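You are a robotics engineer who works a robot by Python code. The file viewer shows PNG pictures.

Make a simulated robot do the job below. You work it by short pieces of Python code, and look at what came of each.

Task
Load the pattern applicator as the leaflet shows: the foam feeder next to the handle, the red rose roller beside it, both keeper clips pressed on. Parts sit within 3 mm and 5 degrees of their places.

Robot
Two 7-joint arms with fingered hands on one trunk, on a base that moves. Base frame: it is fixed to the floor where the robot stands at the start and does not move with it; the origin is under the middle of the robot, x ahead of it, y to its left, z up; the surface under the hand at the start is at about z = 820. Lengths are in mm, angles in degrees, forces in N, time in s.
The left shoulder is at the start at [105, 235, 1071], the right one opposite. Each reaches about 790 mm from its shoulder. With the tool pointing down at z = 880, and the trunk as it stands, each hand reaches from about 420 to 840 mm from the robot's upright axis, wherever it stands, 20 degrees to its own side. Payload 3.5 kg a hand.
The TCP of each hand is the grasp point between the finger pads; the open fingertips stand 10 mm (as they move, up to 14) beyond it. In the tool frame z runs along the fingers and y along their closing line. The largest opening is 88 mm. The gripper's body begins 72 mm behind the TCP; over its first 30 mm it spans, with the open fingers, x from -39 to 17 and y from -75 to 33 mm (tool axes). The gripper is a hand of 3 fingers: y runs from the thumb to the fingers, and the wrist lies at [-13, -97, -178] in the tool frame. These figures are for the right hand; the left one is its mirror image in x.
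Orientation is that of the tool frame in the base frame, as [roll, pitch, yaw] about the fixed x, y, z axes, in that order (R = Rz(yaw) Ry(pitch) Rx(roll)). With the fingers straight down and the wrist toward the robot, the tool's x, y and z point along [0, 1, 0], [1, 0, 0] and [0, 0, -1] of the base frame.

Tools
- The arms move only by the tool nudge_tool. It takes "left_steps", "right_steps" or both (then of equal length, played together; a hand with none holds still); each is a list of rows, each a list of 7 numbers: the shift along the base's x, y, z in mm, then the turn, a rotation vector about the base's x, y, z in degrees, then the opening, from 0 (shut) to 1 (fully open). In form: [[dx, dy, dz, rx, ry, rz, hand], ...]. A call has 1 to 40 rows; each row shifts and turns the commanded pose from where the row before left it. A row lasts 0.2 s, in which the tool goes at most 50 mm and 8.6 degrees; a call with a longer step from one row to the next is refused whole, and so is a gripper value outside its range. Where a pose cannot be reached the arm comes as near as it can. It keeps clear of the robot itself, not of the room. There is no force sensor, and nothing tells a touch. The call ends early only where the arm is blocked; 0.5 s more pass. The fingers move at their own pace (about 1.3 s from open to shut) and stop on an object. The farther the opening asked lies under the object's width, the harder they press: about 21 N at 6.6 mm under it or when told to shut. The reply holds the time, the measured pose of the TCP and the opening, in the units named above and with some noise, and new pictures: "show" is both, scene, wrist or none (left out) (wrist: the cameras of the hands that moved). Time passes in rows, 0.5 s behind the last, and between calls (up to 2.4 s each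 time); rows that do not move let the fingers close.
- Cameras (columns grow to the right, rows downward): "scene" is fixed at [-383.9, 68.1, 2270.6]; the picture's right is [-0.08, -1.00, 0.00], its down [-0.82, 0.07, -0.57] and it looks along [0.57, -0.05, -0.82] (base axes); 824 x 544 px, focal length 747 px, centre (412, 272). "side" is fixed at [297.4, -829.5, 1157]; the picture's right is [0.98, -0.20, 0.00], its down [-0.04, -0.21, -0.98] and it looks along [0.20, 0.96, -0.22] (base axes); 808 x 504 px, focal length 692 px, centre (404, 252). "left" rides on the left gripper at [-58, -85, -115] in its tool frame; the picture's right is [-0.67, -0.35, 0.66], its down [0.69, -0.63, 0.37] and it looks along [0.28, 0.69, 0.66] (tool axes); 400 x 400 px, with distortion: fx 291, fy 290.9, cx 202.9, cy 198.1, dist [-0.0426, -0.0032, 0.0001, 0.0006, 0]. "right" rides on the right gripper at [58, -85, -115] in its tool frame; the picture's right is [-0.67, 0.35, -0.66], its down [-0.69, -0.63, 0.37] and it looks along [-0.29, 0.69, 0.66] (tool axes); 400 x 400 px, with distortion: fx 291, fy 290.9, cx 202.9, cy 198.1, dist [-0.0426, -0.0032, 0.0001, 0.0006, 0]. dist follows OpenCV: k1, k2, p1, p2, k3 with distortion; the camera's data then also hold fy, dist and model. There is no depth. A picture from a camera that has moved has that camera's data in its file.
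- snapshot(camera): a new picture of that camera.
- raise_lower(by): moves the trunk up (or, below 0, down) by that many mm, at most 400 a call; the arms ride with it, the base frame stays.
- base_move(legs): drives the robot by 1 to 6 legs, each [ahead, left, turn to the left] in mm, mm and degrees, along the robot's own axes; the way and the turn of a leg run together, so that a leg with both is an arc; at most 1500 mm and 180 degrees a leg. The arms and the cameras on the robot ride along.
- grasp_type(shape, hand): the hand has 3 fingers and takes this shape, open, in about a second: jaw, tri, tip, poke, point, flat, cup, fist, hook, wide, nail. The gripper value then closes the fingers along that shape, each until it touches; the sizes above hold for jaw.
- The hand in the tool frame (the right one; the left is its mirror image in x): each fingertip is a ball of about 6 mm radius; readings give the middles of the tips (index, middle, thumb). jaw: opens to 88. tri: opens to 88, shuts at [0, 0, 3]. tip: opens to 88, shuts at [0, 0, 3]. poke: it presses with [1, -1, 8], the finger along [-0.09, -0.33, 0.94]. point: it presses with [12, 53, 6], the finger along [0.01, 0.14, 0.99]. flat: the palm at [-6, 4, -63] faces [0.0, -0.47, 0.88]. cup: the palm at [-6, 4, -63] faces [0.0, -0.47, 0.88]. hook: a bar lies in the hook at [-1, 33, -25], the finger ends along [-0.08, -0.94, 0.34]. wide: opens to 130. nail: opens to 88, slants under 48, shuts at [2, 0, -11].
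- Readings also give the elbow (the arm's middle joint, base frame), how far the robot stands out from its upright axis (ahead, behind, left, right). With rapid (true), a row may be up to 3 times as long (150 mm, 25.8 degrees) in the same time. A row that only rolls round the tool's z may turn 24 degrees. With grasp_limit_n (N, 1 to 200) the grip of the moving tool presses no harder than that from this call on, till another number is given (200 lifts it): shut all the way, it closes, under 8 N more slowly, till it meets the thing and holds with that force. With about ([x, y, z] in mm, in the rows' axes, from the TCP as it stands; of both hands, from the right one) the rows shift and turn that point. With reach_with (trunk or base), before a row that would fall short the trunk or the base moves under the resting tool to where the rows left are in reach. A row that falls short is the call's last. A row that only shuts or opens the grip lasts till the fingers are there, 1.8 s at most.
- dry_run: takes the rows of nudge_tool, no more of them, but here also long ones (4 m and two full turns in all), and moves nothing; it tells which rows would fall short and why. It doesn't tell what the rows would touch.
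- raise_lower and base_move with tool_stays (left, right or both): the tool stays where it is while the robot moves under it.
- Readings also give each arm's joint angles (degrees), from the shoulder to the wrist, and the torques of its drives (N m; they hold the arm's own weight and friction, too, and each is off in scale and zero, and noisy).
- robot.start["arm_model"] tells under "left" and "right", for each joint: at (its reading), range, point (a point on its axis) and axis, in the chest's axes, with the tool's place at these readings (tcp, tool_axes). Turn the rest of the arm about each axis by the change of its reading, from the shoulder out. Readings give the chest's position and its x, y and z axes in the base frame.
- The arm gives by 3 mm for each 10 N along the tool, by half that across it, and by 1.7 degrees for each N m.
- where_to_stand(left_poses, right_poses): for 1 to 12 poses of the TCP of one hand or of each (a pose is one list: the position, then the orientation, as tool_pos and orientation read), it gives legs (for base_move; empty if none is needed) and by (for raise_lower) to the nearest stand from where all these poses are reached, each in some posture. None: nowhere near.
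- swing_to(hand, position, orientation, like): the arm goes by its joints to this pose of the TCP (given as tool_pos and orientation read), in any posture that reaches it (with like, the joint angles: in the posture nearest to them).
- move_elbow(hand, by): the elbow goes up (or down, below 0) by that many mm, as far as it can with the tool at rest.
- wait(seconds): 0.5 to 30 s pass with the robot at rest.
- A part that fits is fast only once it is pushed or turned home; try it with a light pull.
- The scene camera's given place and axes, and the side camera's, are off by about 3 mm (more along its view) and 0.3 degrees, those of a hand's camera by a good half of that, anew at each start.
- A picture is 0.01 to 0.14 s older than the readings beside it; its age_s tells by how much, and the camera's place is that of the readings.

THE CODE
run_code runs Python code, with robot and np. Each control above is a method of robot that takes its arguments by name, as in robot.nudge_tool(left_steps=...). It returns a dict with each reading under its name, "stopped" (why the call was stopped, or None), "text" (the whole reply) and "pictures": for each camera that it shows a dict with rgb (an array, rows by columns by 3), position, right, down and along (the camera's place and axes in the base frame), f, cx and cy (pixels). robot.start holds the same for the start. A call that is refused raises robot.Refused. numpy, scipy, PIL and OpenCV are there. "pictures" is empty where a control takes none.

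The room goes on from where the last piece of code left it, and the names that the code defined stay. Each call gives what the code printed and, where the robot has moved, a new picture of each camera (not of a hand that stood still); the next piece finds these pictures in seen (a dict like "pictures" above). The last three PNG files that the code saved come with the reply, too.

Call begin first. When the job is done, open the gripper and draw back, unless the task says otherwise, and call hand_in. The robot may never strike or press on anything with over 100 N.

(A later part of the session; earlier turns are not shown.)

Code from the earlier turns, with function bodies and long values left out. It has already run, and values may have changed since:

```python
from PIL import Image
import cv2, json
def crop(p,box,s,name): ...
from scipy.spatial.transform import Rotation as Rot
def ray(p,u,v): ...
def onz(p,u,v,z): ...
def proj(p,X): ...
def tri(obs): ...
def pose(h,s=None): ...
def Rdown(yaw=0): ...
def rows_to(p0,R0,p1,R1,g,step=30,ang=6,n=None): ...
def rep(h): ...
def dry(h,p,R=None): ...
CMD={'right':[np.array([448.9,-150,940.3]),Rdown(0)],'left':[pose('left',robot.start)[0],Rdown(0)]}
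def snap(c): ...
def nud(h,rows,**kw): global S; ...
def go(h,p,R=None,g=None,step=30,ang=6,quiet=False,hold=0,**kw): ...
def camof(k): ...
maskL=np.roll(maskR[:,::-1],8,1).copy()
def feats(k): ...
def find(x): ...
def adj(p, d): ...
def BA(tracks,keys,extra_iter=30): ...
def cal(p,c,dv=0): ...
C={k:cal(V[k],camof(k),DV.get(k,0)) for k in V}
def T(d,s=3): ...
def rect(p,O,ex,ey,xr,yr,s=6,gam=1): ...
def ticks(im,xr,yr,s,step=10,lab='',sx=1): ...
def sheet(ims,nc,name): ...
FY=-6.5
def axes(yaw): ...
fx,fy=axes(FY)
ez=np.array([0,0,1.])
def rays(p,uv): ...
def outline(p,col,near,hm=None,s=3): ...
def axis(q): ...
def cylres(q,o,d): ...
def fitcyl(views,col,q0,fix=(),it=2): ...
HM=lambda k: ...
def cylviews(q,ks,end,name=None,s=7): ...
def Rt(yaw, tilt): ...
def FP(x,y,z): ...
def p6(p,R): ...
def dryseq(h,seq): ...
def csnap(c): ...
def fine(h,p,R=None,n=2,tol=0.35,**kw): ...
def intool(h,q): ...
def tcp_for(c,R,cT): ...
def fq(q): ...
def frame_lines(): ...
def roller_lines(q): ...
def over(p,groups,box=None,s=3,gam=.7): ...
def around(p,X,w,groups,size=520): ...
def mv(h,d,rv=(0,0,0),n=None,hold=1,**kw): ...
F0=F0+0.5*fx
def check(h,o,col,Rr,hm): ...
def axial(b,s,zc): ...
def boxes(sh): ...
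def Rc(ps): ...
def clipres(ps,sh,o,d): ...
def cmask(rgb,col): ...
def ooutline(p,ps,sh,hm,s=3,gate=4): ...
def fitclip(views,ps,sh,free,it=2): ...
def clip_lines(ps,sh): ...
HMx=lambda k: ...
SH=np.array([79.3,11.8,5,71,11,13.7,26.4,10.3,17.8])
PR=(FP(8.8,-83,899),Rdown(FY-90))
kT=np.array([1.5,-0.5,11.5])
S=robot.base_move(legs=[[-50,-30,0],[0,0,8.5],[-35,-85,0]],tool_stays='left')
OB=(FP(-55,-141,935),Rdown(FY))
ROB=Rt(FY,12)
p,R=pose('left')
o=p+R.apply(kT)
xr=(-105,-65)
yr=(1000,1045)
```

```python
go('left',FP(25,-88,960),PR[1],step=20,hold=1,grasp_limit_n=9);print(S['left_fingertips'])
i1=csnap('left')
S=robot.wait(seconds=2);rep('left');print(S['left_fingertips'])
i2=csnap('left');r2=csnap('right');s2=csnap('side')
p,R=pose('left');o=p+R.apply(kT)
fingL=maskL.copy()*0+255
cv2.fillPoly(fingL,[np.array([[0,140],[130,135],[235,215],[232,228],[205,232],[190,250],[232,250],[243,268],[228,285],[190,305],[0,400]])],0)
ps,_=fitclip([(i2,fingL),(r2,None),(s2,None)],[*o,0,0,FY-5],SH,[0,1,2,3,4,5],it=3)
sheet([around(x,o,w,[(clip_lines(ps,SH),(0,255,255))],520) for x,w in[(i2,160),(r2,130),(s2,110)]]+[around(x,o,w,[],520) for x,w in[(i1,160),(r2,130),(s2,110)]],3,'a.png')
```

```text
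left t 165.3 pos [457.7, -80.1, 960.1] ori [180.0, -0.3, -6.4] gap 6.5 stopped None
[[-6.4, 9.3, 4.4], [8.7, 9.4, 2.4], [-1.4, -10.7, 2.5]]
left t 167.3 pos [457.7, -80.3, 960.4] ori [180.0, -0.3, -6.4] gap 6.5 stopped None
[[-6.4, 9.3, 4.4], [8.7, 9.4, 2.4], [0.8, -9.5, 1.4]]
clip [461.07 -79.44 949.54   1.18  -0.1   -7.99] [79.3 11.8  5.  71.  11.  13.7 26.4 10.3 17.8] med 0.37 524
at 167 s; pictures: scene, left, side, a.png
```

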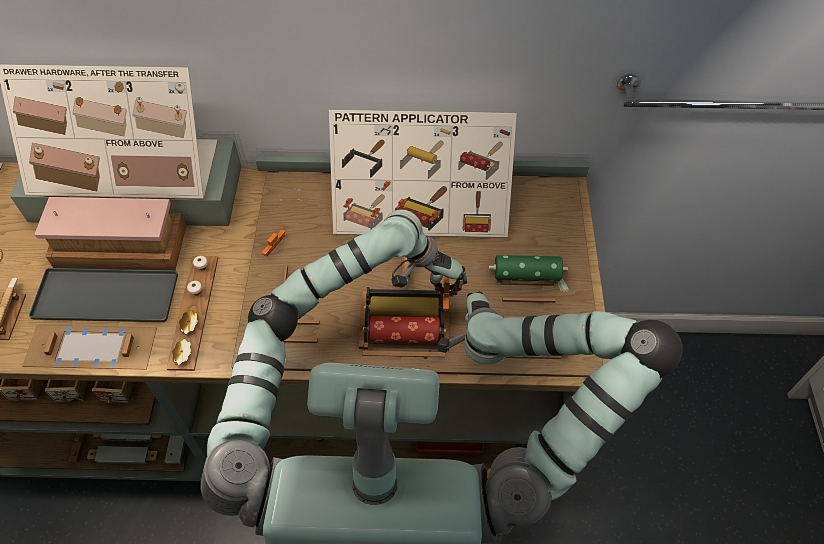

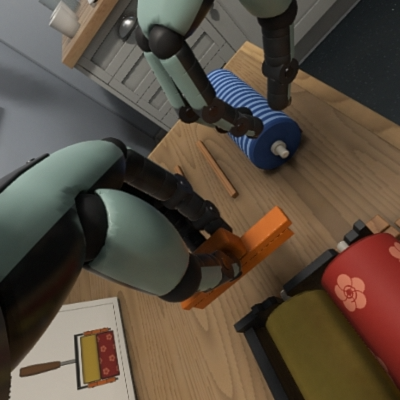

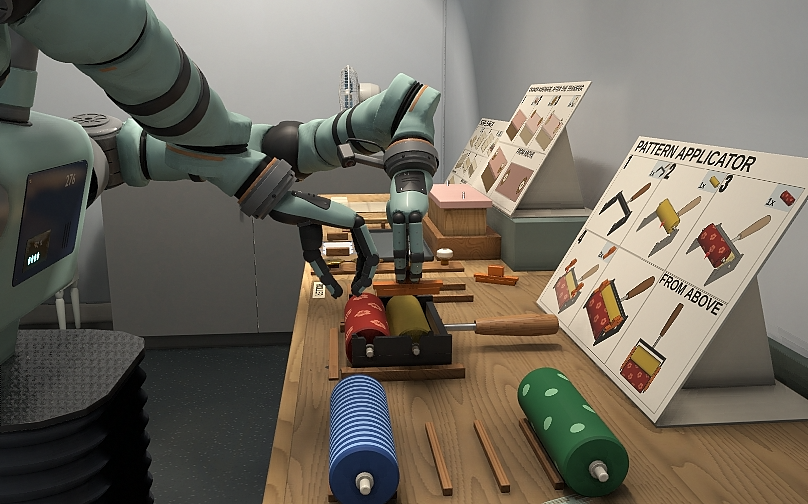

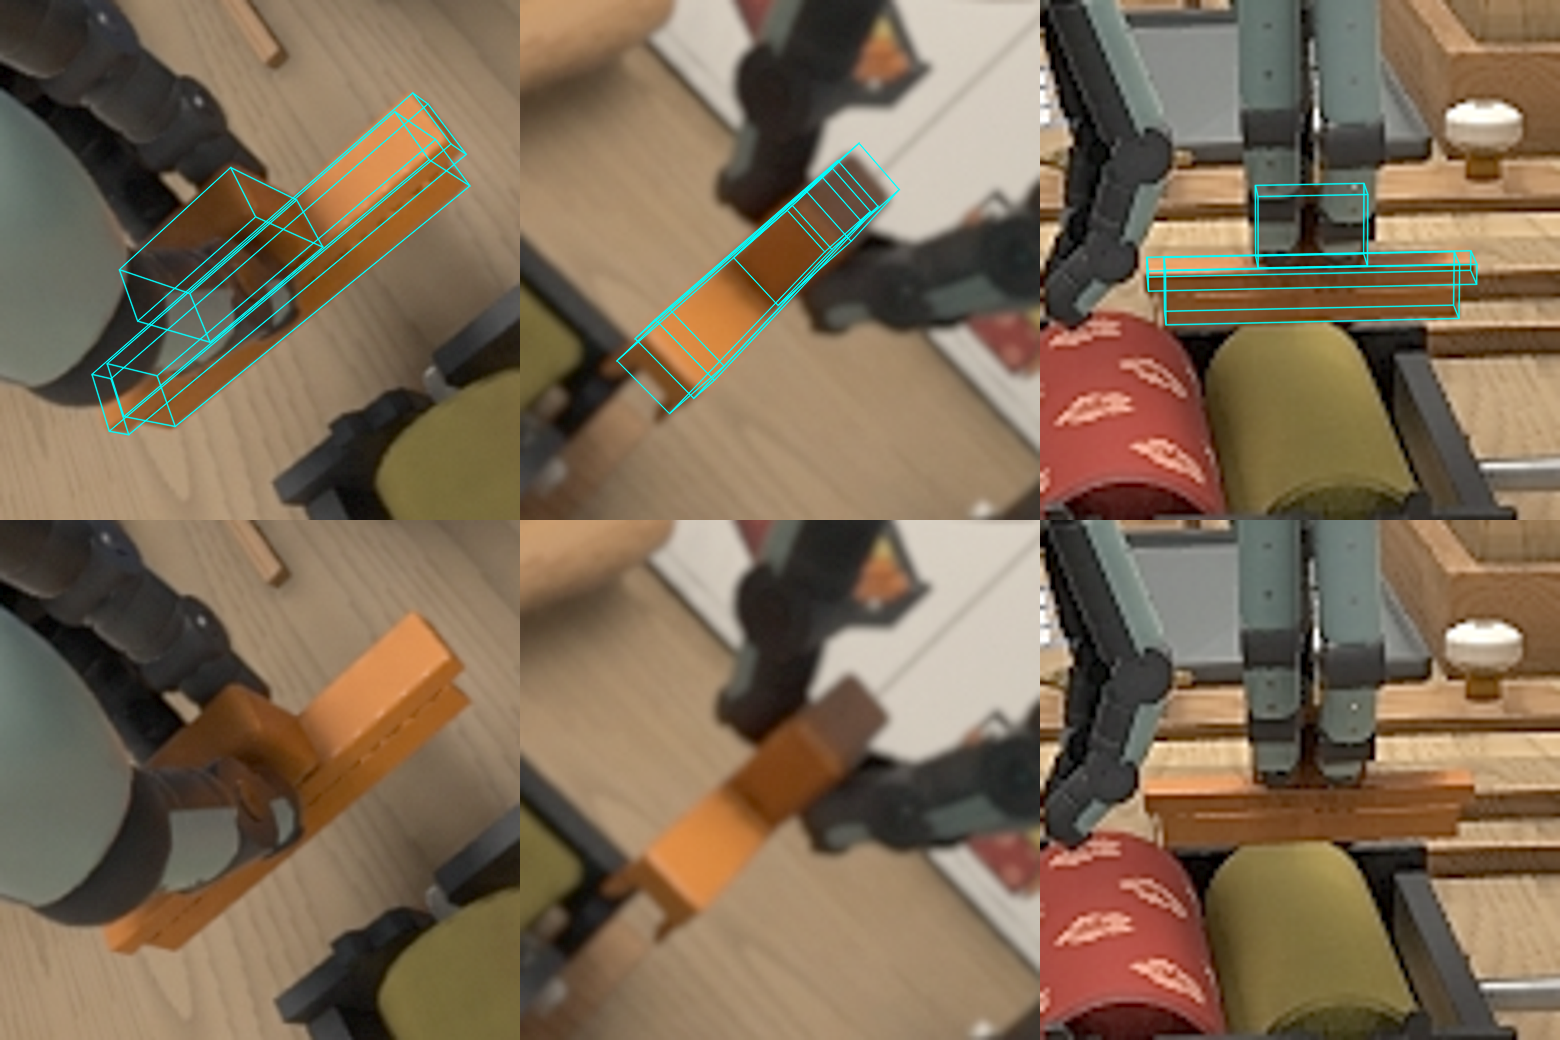

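```python
def fclip(ps):
    c=ps[:3]-F0;print('clip in frame x %.1f y %.1f z %.1f roll %.1f pitch %.1f yaw %.1f'%(c@fx,c@fy,c[2],ps[3],ps[4],ps[5]-FY))
def moveclip(h,ps,target,rot=True,n=None,hold=3,**kw):
    dR=Rot.from_euler('z',FY,degrees=True)*Rc(ps).inv() if rot else Rot.identity()
    p,_=pose(h);d=np.array(target)-(p+dR.apply(ps[:3]-p))
    mv(h,d,dR.as_rotvec(degrees=True),n=n,hold=hold,**kw)
def cviews(side,zo):
    a=csnap('left');b=csnap('right');s=csnap('side');p,R=pose('left');o=p+R.apply(kT)
    ps,_=fitclip([(a,fingL),(b,None),(s,None)],[*o,0,0,FY],SH,[0,1,2,3,4,5],it=3);fclip(ps)
    G=[(frame_lines(),(0,255,0)),(clip_lines(ps,SH),(0,255,255))];o=ps[:3]-8*ez
    sheet([around(x,o,w,g,520) for g in(G,[]) for x,w in[(a,170),(b,130),(s,110)]],3,'a.png')
    xr=(-50,60);yr=(side*83-14,side*83+14)
    sheet([ticks(rect(b,F0+z*ez,fx,fy,xr,yr,13,.6),xr,yr,13,5,lab='z %.1f'%z) for z in(ps[2],882.4)],1,'b.png')
    return ps,a,b,s
moveclip('left',ps,FP(9,-83,915),n=6,hold=1)
ps,a,b,s=cviews(-1,915)
moveclip('left',ps,FP(9,-83,901.5),n=4)
ps,a,b,s=cviews(-1,901)
```

```text
left t 168.9 pos [439.6, -71.9, 925.3] ori [179.0, 0.2, -4.9] gap 6.5 stopped None
clip [442.54 -70.59 913.73   1.74  -0.39  -5.96] [79.3 11.8  5.  71.  11.  13.7 26.4 10.3 17.8] med 0.26 536
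clip in frame x 8.5 y -81.2 z 913.7 roll 1.7 pitch -0.4 yaw 0.5
left t 170.3 pos [441.3, -72.3, 912.9] ori [177.2, 0.4, -5.3] gap 6.5 stopped None
clip [442.96 -72.88 901.61  -4.37  -0.39  -6.45] [79.3 11.8  5.  71.  11.  13.7 26.4 10.3 17.8] med 0.64 541
clip in frame x 9.2 y -83.4 z 901.6 roll -4.4 pitch -0.4 yaw 0.1
at 170 s; pictures: scene, left, side, a.png, b.png
```

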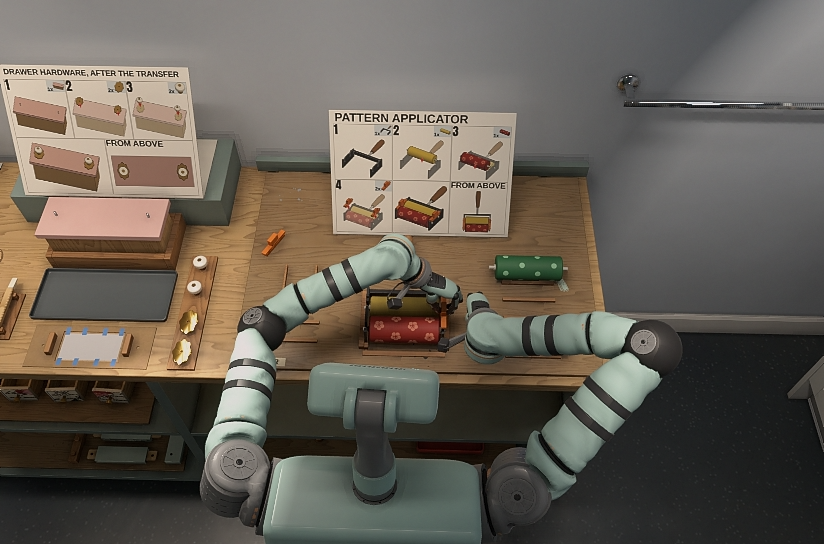

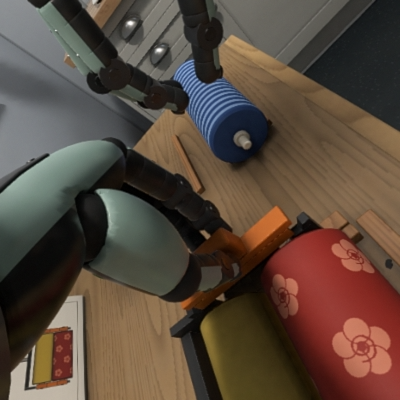

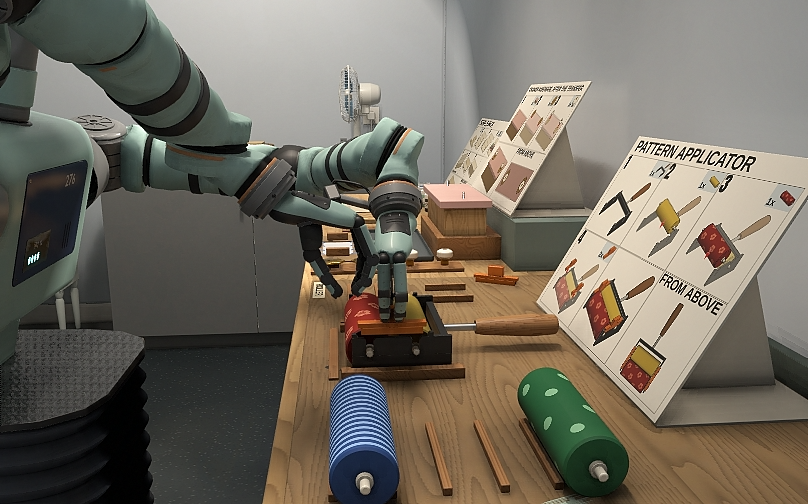

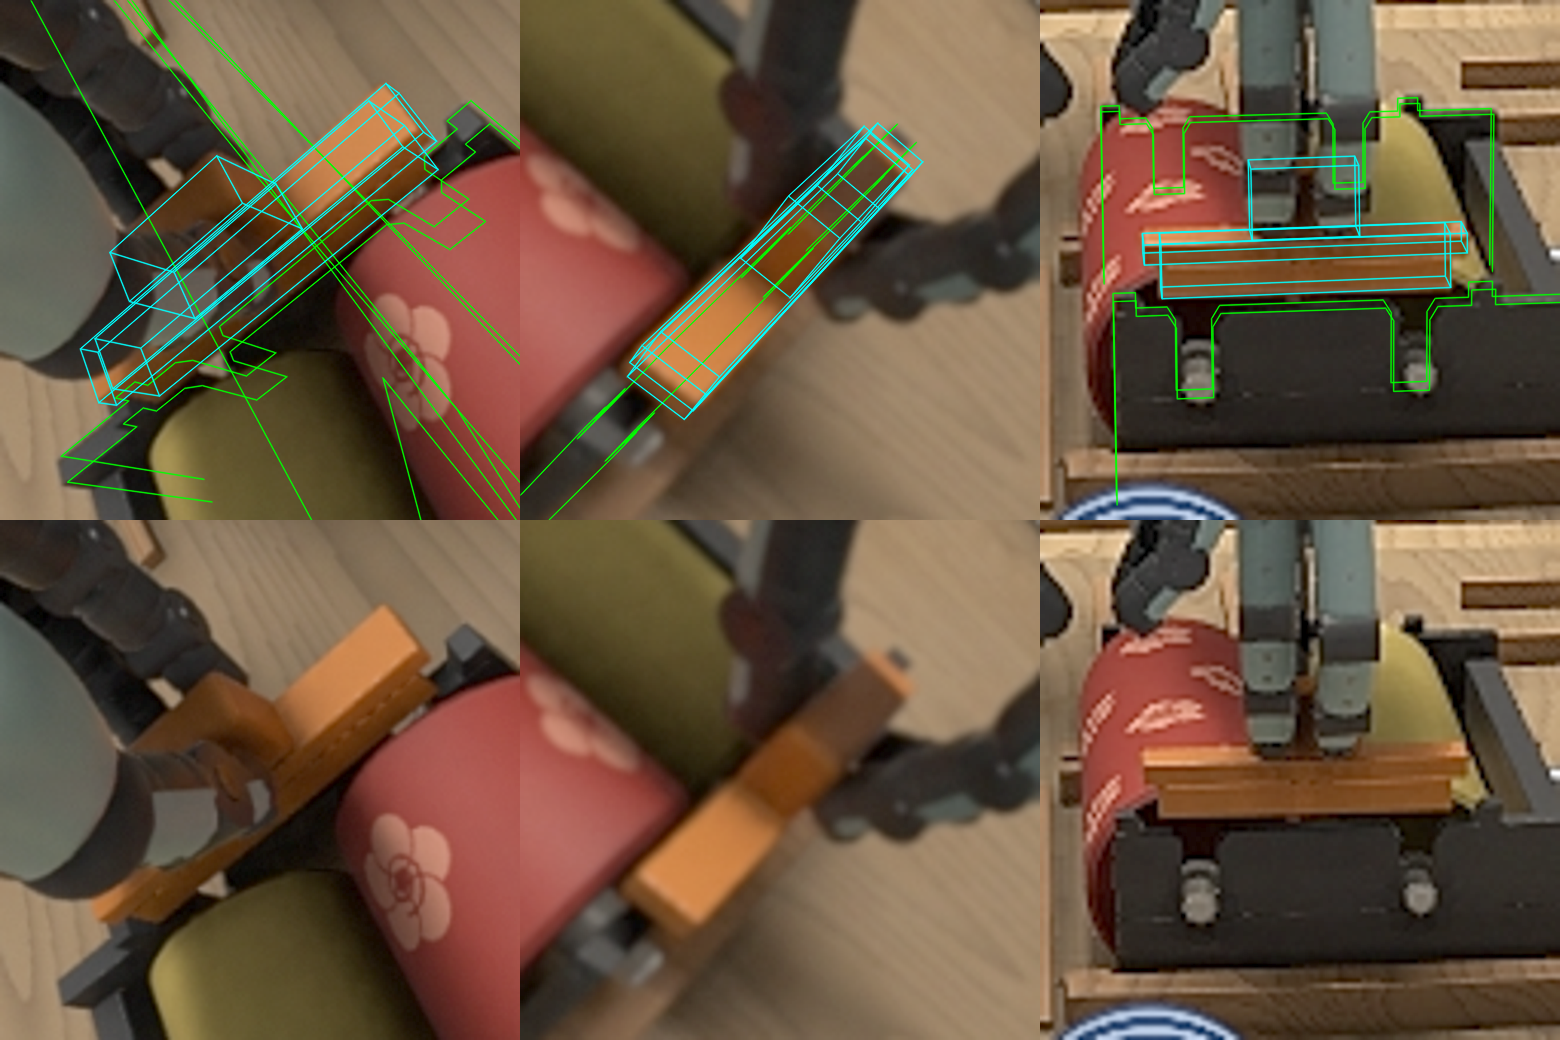

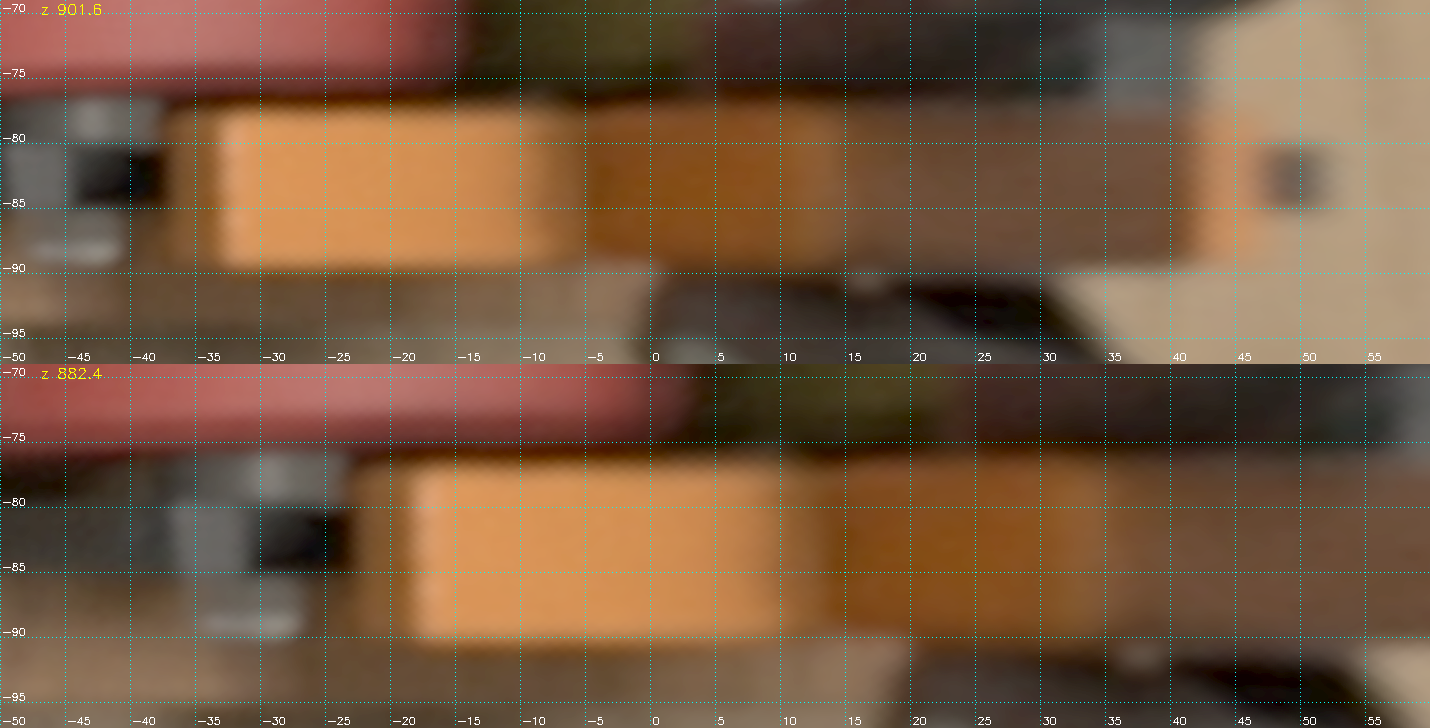

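```python
mv('left',0.4*fy+0.2*fx-8*ez,n=6,hold=2);print(S['left_fingertips'],S['left_joint torques'])
ps,a,b,s=cviews(-1,893)
```

```text
left t 172.0 pos [439.3, -72.5, 905.0] ori [177.2, 0.4, -5.3] gap 6.5 stopped None
[[-6.4, 9.3, 4.4], [8.7, 9.4, 2.4], [0.8, -9.5, 1.4]] [13.57, 2.41, 5.26, 1.17, 0.25, 0.32, 0.21]
clip [443.03 -72.17 893.59 -14.07   0.11  -7.59] [79.3 11.8  5.  71.  11.  13.7 26.4 10.3 17.8] med 0.89 530
clip in frame x 9.2 y -82.7 z 893.6 roll -14.1 pitch 0.1 yaw -1.1
at 172 s; pictures: scene, left, side, a.png, b.png
```

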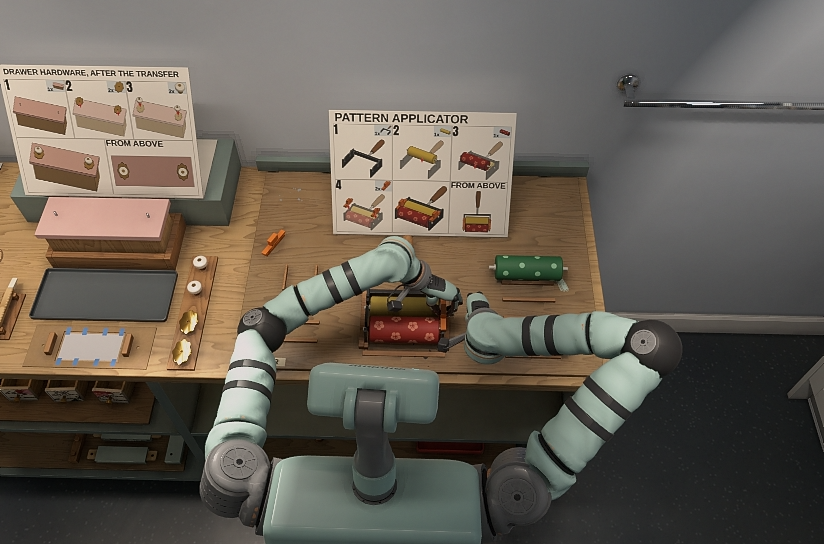

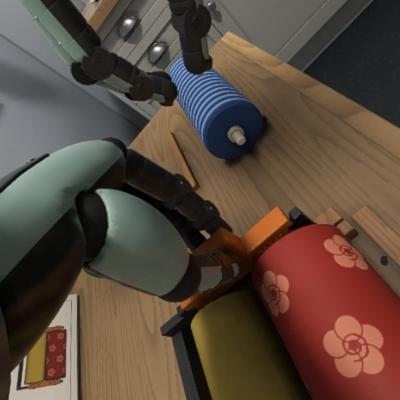

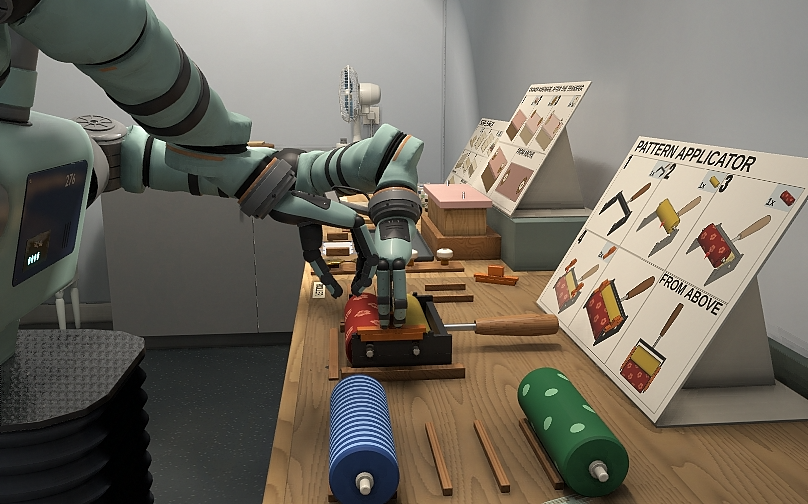

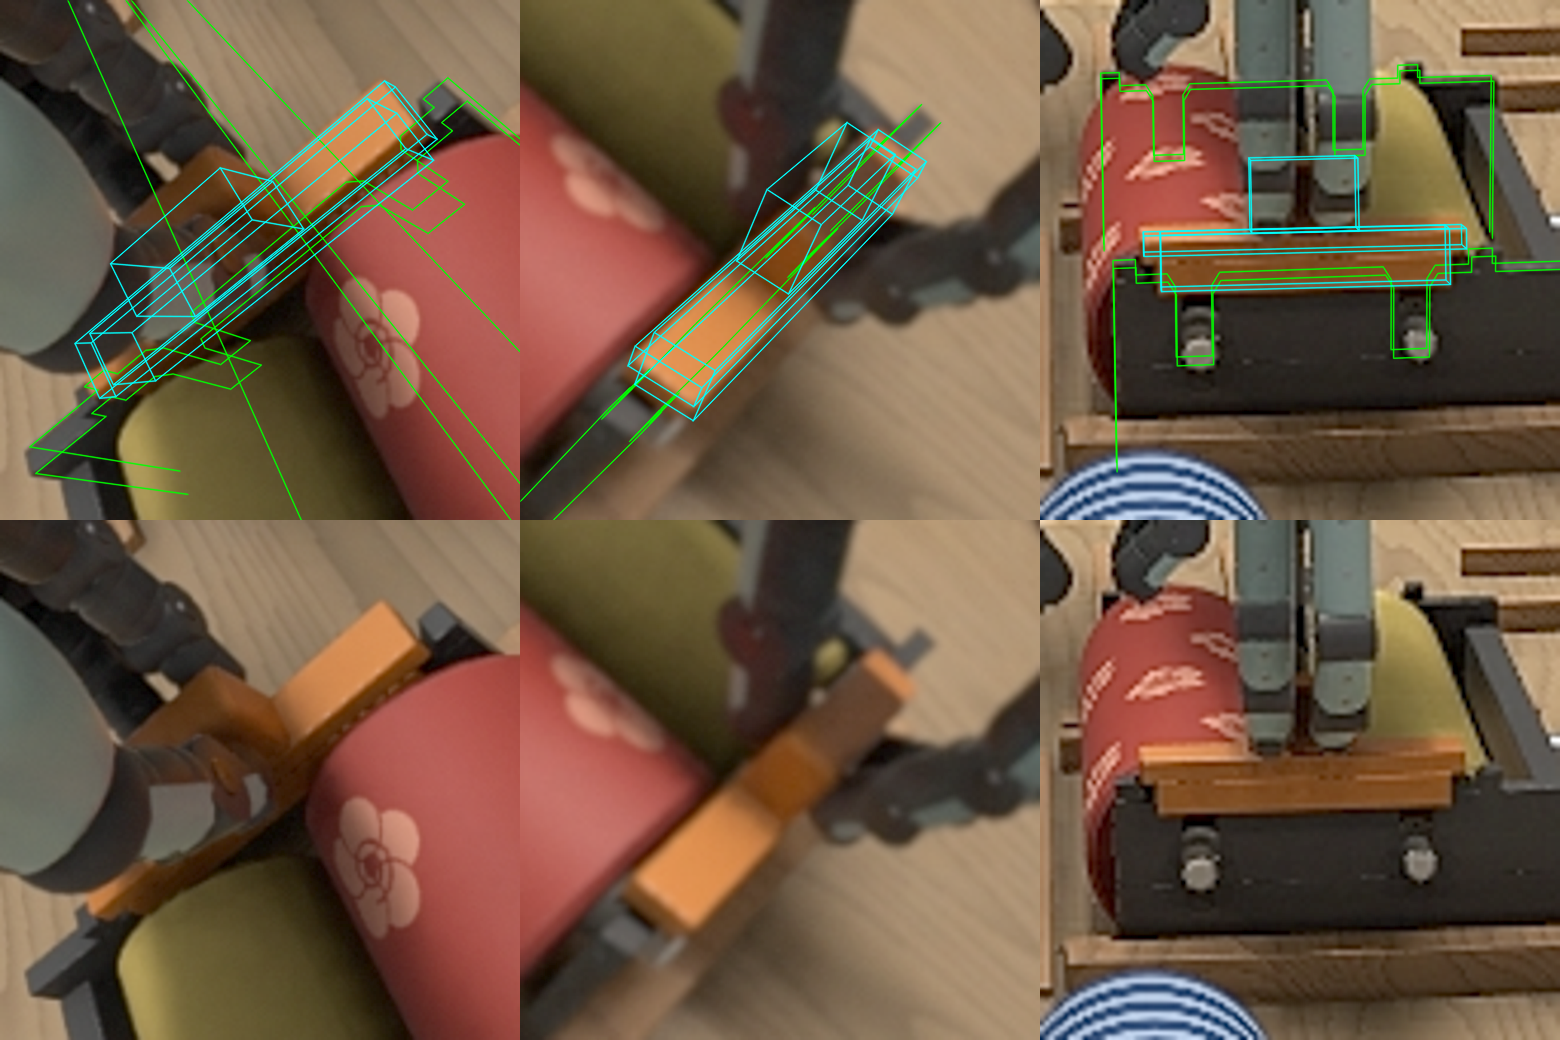

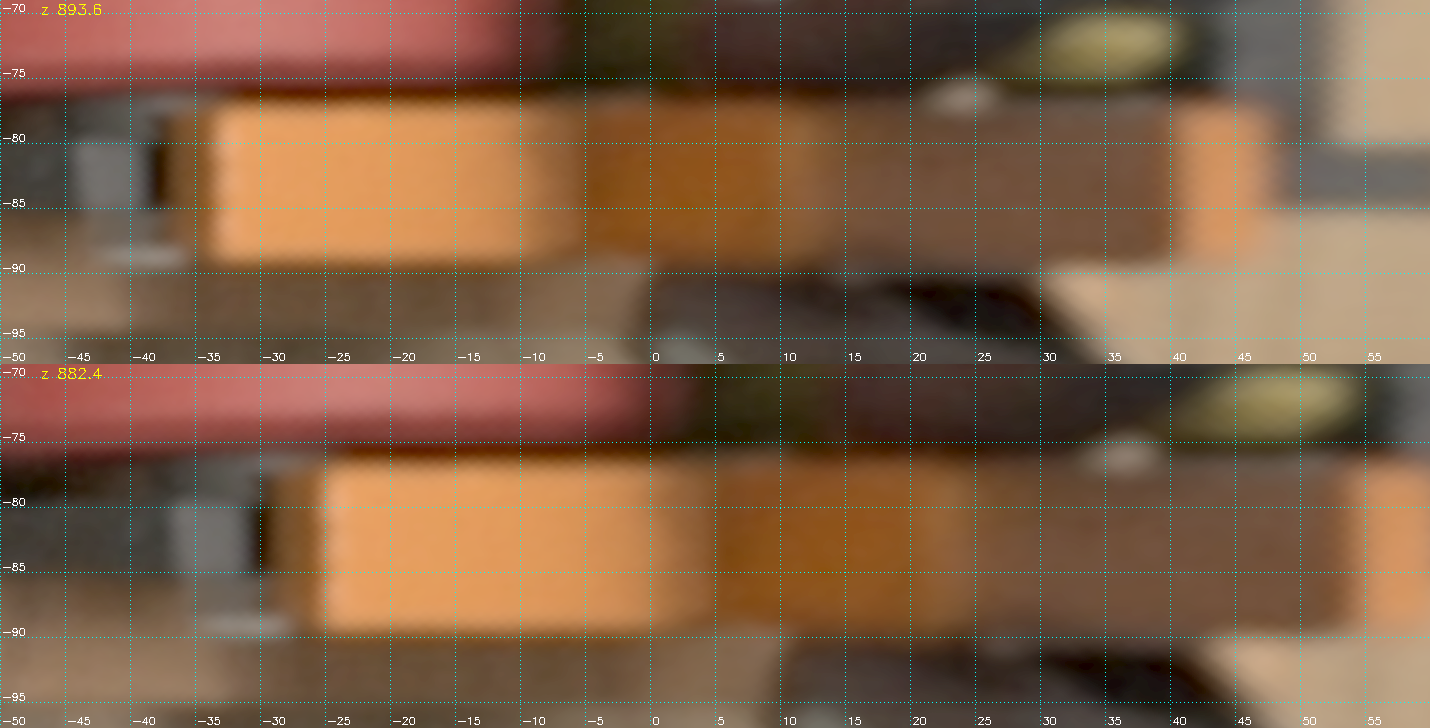

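```python
def raw(side,a=None,b=None,s=None,name='a.png'):
    a=a or csnap('left');b=b or csnap('right');s=s or csnap('side');o=FP(9,side*83,885)
    xr=(-45,62);yr=(858,912)
    sd=ticks(rect(s,F0+(side*83-5.8)*fy,fx,ez,xr,yr,14,.7),xr,yr,14,5)
    top=np.hstack([around(a,o,170,[],749),around(b,o,130,[],749)])
    w=min(top.shape[1],sd.shape[1]);Image.fromarray(np.vstack([top[:,:w],sd[:,:w]])).save(name)
mv('left',0.7*fx-3*ez,n=3,hold=1);print(S['left_joint torques'])
mv('left',-3*ez,n=3,hold=2);print(S['left_fingertips'],S['left_joint torques'],CMD['left'][0])
raw(-1)
```

```text
left t 172.9 pos [439.7, -73.0, 901.9] ori [177.2, 0.4, -5.3] gap 6.4 stopped None
[13.26, 2.27, 5.18, 1.32, 0.22, 0.33, 0.21]
left t 174.0 pos [440.2, -72.6, 899.4] ori [177.2, 0.4, -5.3] gap 6.6 stopped None
[[-6.4, 9.3, 4.4], [8.7, 9.4, 2.4], [0.1, -10.9, 2.5]] [13.04, 2.42, 5.04, 1.1, 0.17, 0.26, 0.19] [441.28 -73.3  899.32]
at 174 s; pictures: scene, left, side, a.png
```

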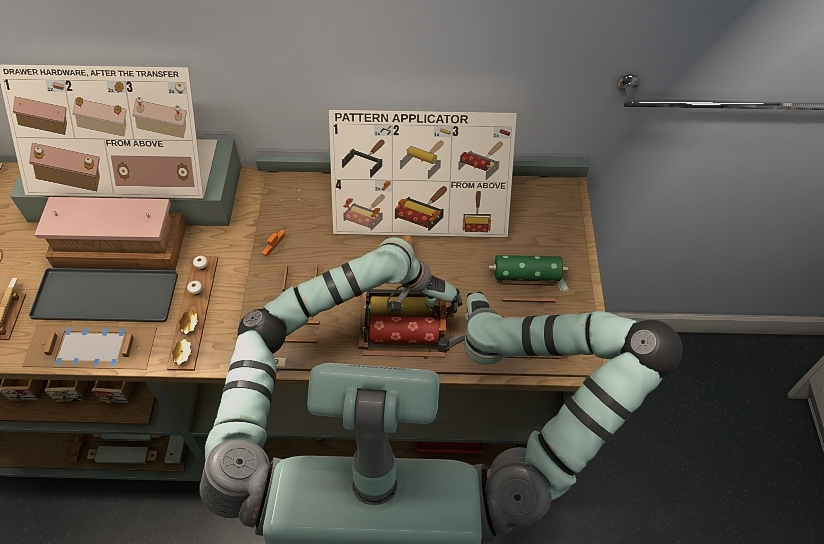

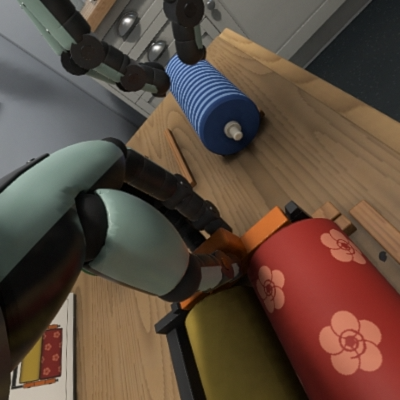

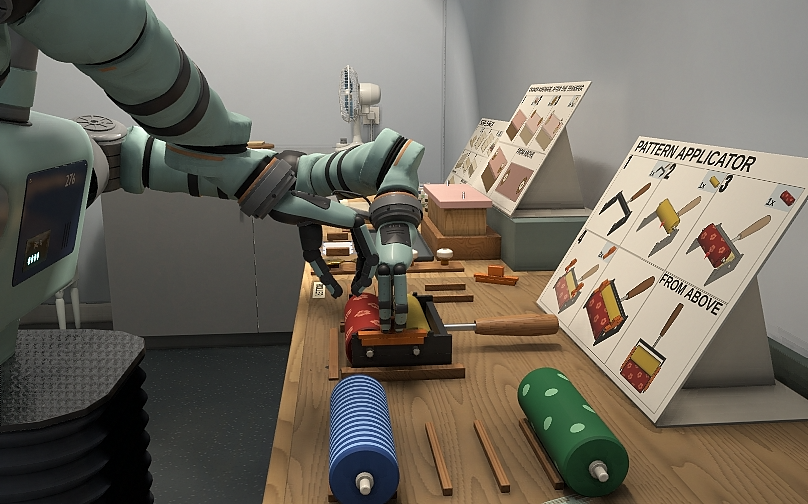

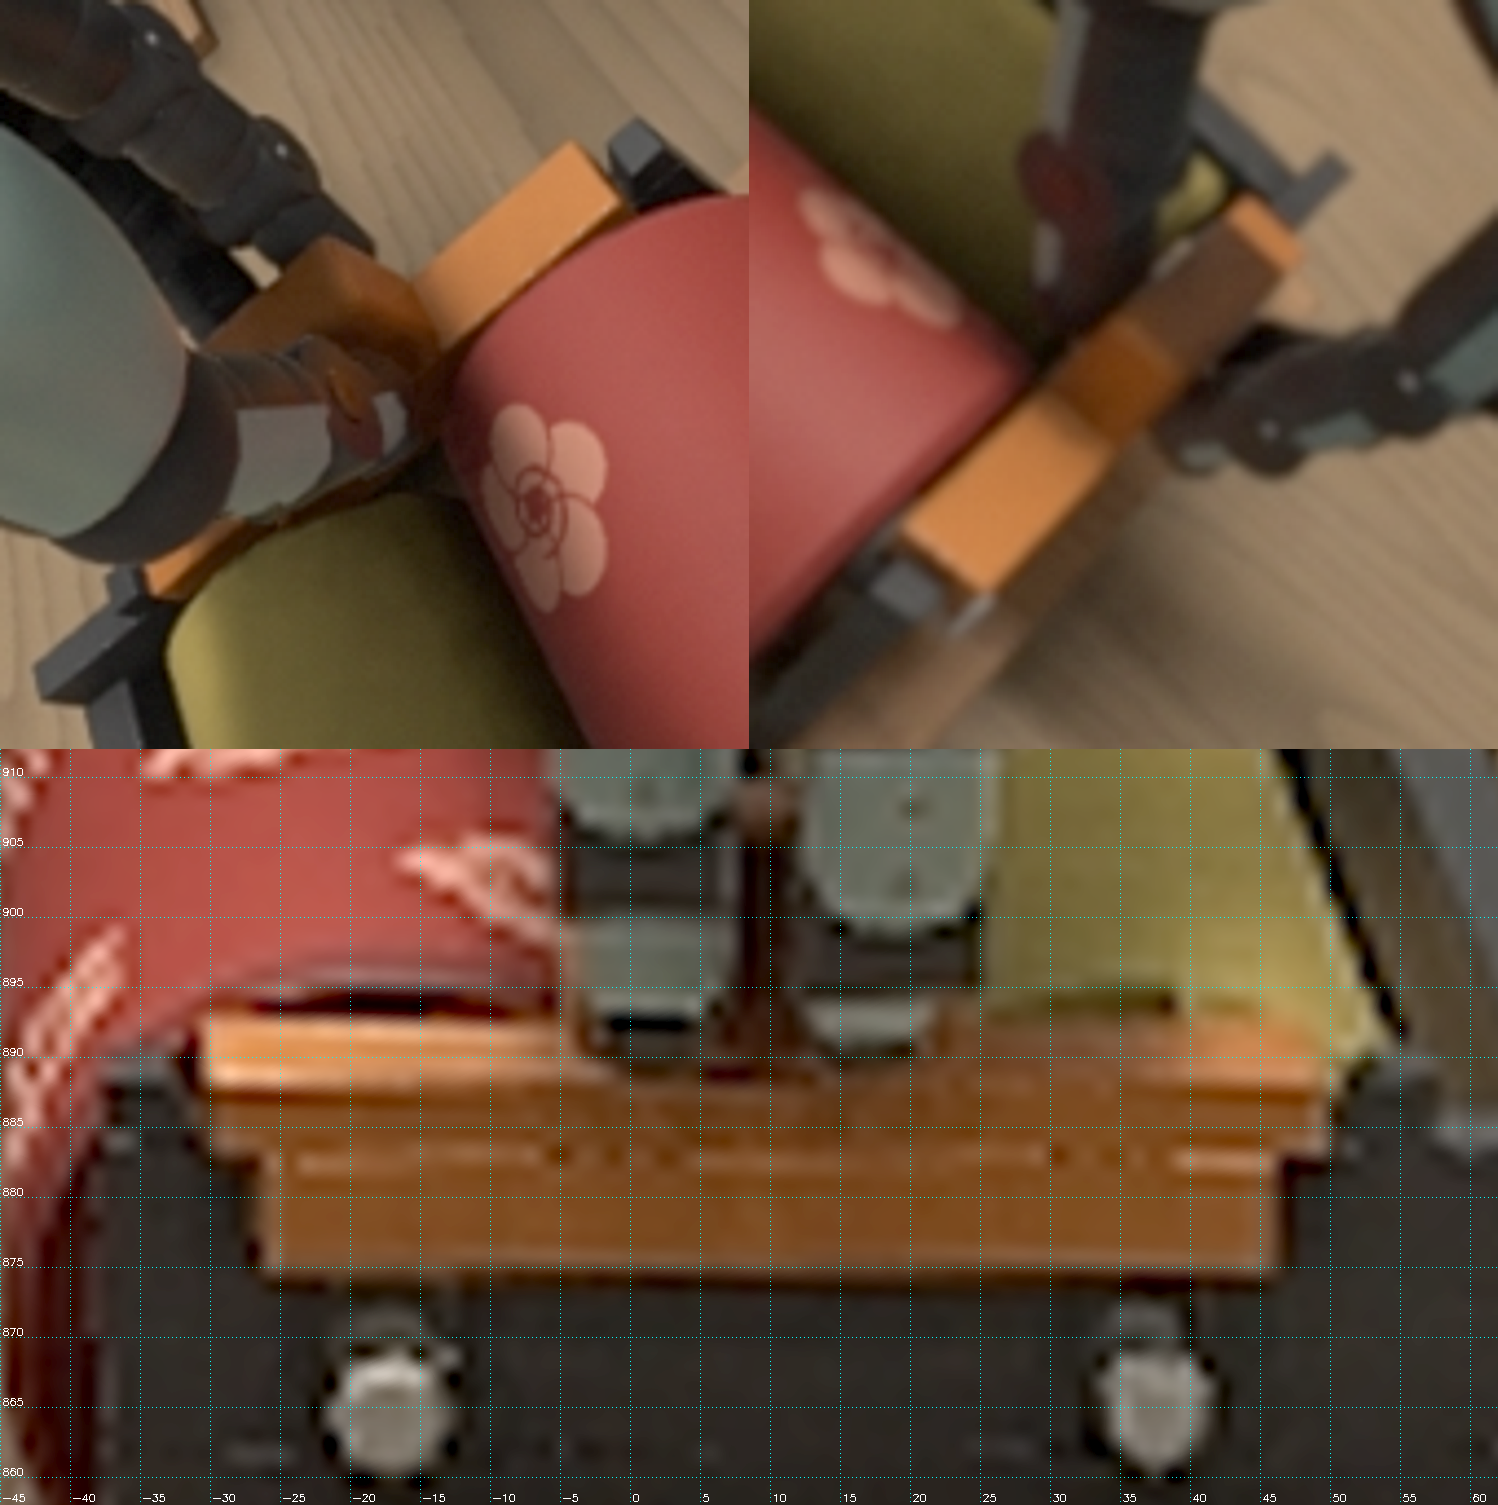

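```python
for i in range(4):
    mv('left',-1.5*ez,n=1,hold=1,grasp_limit_n=14);print(S['left_joint torques'],CMD['left'][0][2],S['left_fingertips'])
raw(-1)
```

```text
left t 174.6 pos [439.9, -72.5, 899.1] ori [177.2, 0.4, -5.2] gap 6.3 stopped None
[12.02, 1.67, 3.69, 1.5, 0.36, 0.0, 0.23] 897.822109503501 [[-5.3, 7.9, 4.1], [9.0, 9.3, 2.7], [0.1, -10.9, 2.5]]
left t 175.1 pos [441.0, -73.1, 899.1] ori [177.1, 0.4, -5.2] gap 6.3 stopped None
[11.23, 1.37, 3.35, 1.27, 0.23, 0.03, 0.18] 896.322109503501 [[-5.3, 7.9, 4.1], [9.0, 9.3, 2.7], [0.1, -10.9, 2.5]]
left t 175.6 pos [441.1, -73.1, 898.8] ori [177.0, 0.3, -5.2] gap 6.3 stopped None
[10.19, 1.67, 2.59, 0.82, 0.05, -0.18, 0.14] 894.822109503501 [[-5.3, 7.9, 4.1], [9.0, 9.3, 2.7], [0.1, -10.9, 2.5]]
left t 176.1 pos [441.1, -73.0, 898.6] ori [177.0, 0.3, -5.2] gap 6.3 stopped None
[9.42, 1.6, 1.79, 0.72, -0.06, -0.39, 0.14] 893.322109503501 [[-5.3, 7.9, 4.1], [9.0, 9.3, 2.7], [0.1, -10.9, 2.5]]
at 176 s; pictures: scene, side, a.png
```

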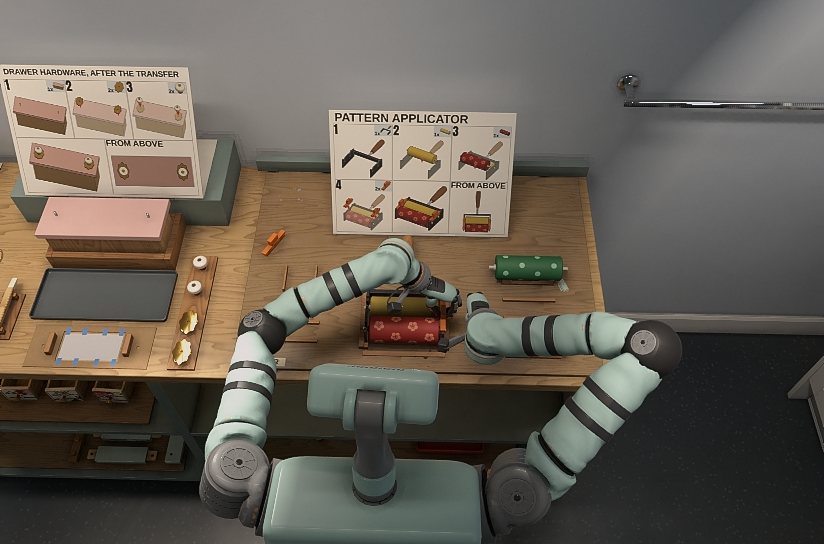

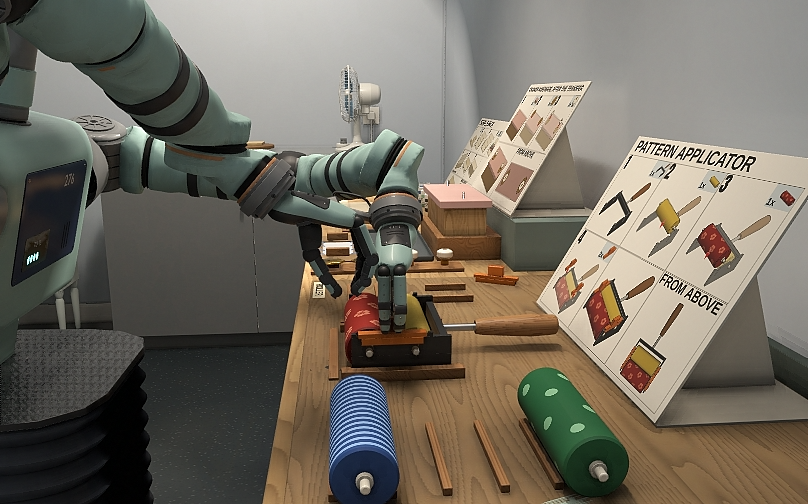

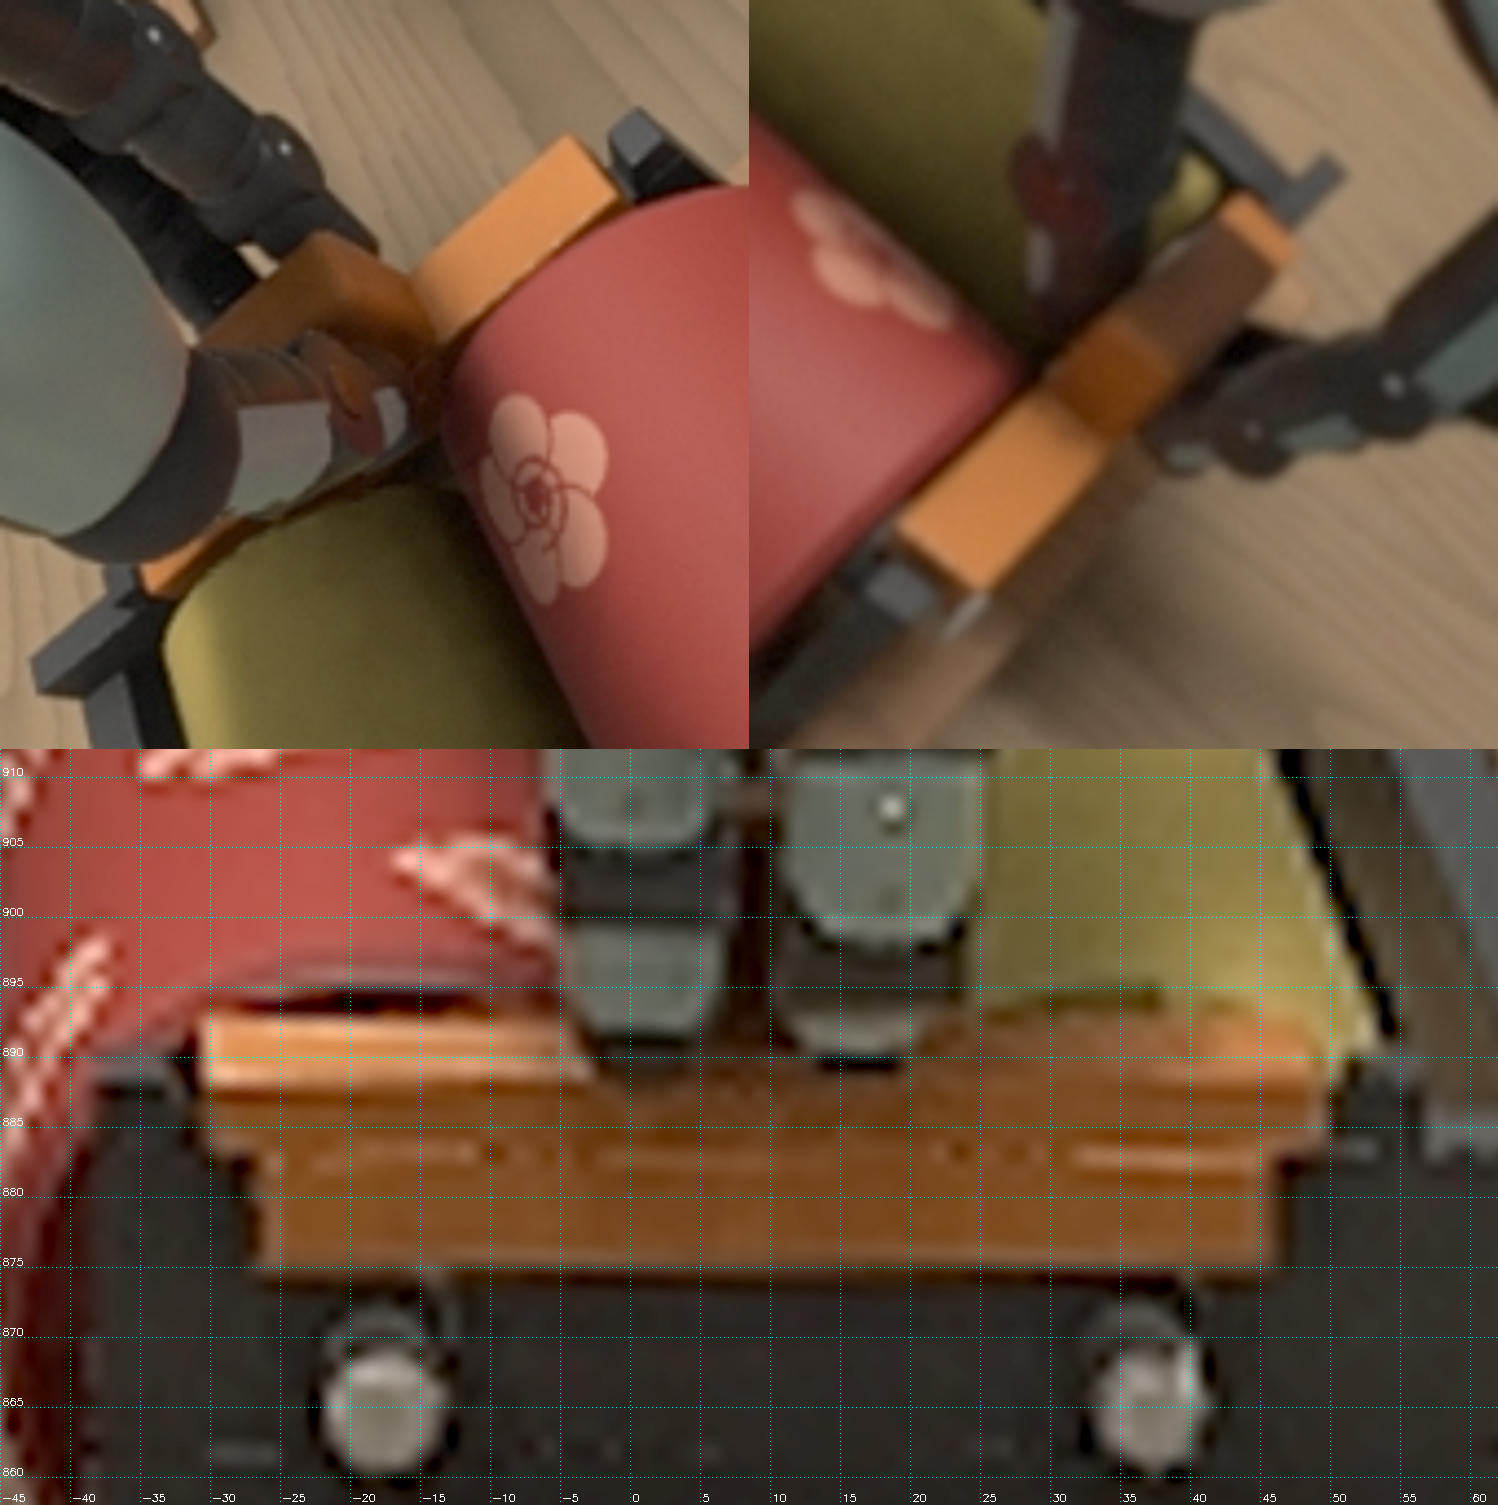

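```python
for i in range(2):
    mv('left',-2*ez,n=1,hold=1);print(S['left_joint torques'],CMD['left'][0][2],S['left_fingertips'])
s0=csnap('side')
mv('left',[0,0,899.3-CMD['left'][0][2]],n=4,hold=1,grasp_limit_n=9);print(S['left_joint torques'])
s1=csnap('side')
mv('left',[0,0,4],n=3,hold=2);print(S['left_joint torques'],CMD['left'][0][2])
s2=csnap('side')
xr=(-45,85);yr=(835,912)
sheet([ticks(rect(s,F0+(-88.8)*fy,fx,ez,xr,yr,6,.7),xr,yr,6,5) for s in(s0,s1,s2)],2,'b.png')
raw(-1)
```

```text
left t 176.6 pos [439.2, -72.0, 897.9] ori [177.0, 0.3, -5.2] gap 6.4 stopped None
[7.83, 1.0, 0.16, 1.01, 0.06, -0.73, 0.21] 891.322109503501 [[-5.3, 7.9, 4.1], [9.0, 9.3, 2.7], [0.1, -10.1, 2.2]]
left t 177.1 pos [439.3, -72.0, 897.6] ori [176.9, 0.3, -5.2] gap 6.9 stopped None
[6.17, 0.77, -0.54, 0.25, -0.23, -0.83, 0.06] 889.322109503501 [[-5.3, 7.9, 4.1], [9.0, 9.3, 2.7], [0.1, -11.2, 1.7]]
left t 178.2 pos [441.0, -71.2, 898.1] ori [177.2, 0.4, -5.3] gap 7.0 stopped None
[12.98, 3.14, 5.24, 1.46, 0.01, 0.38, 0.21]
left t 179.3 pos [441.8, -73.3, 901.7] ori [177.2, 0.4, -5.3] gap 6.9 stopped None
[14.65, 2.38, 6.23, 1.95, 0.49, 0.6, 0.28] 903.2999999999998
at 179 s; pictures: scene, left, side, b.png, a.png
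```

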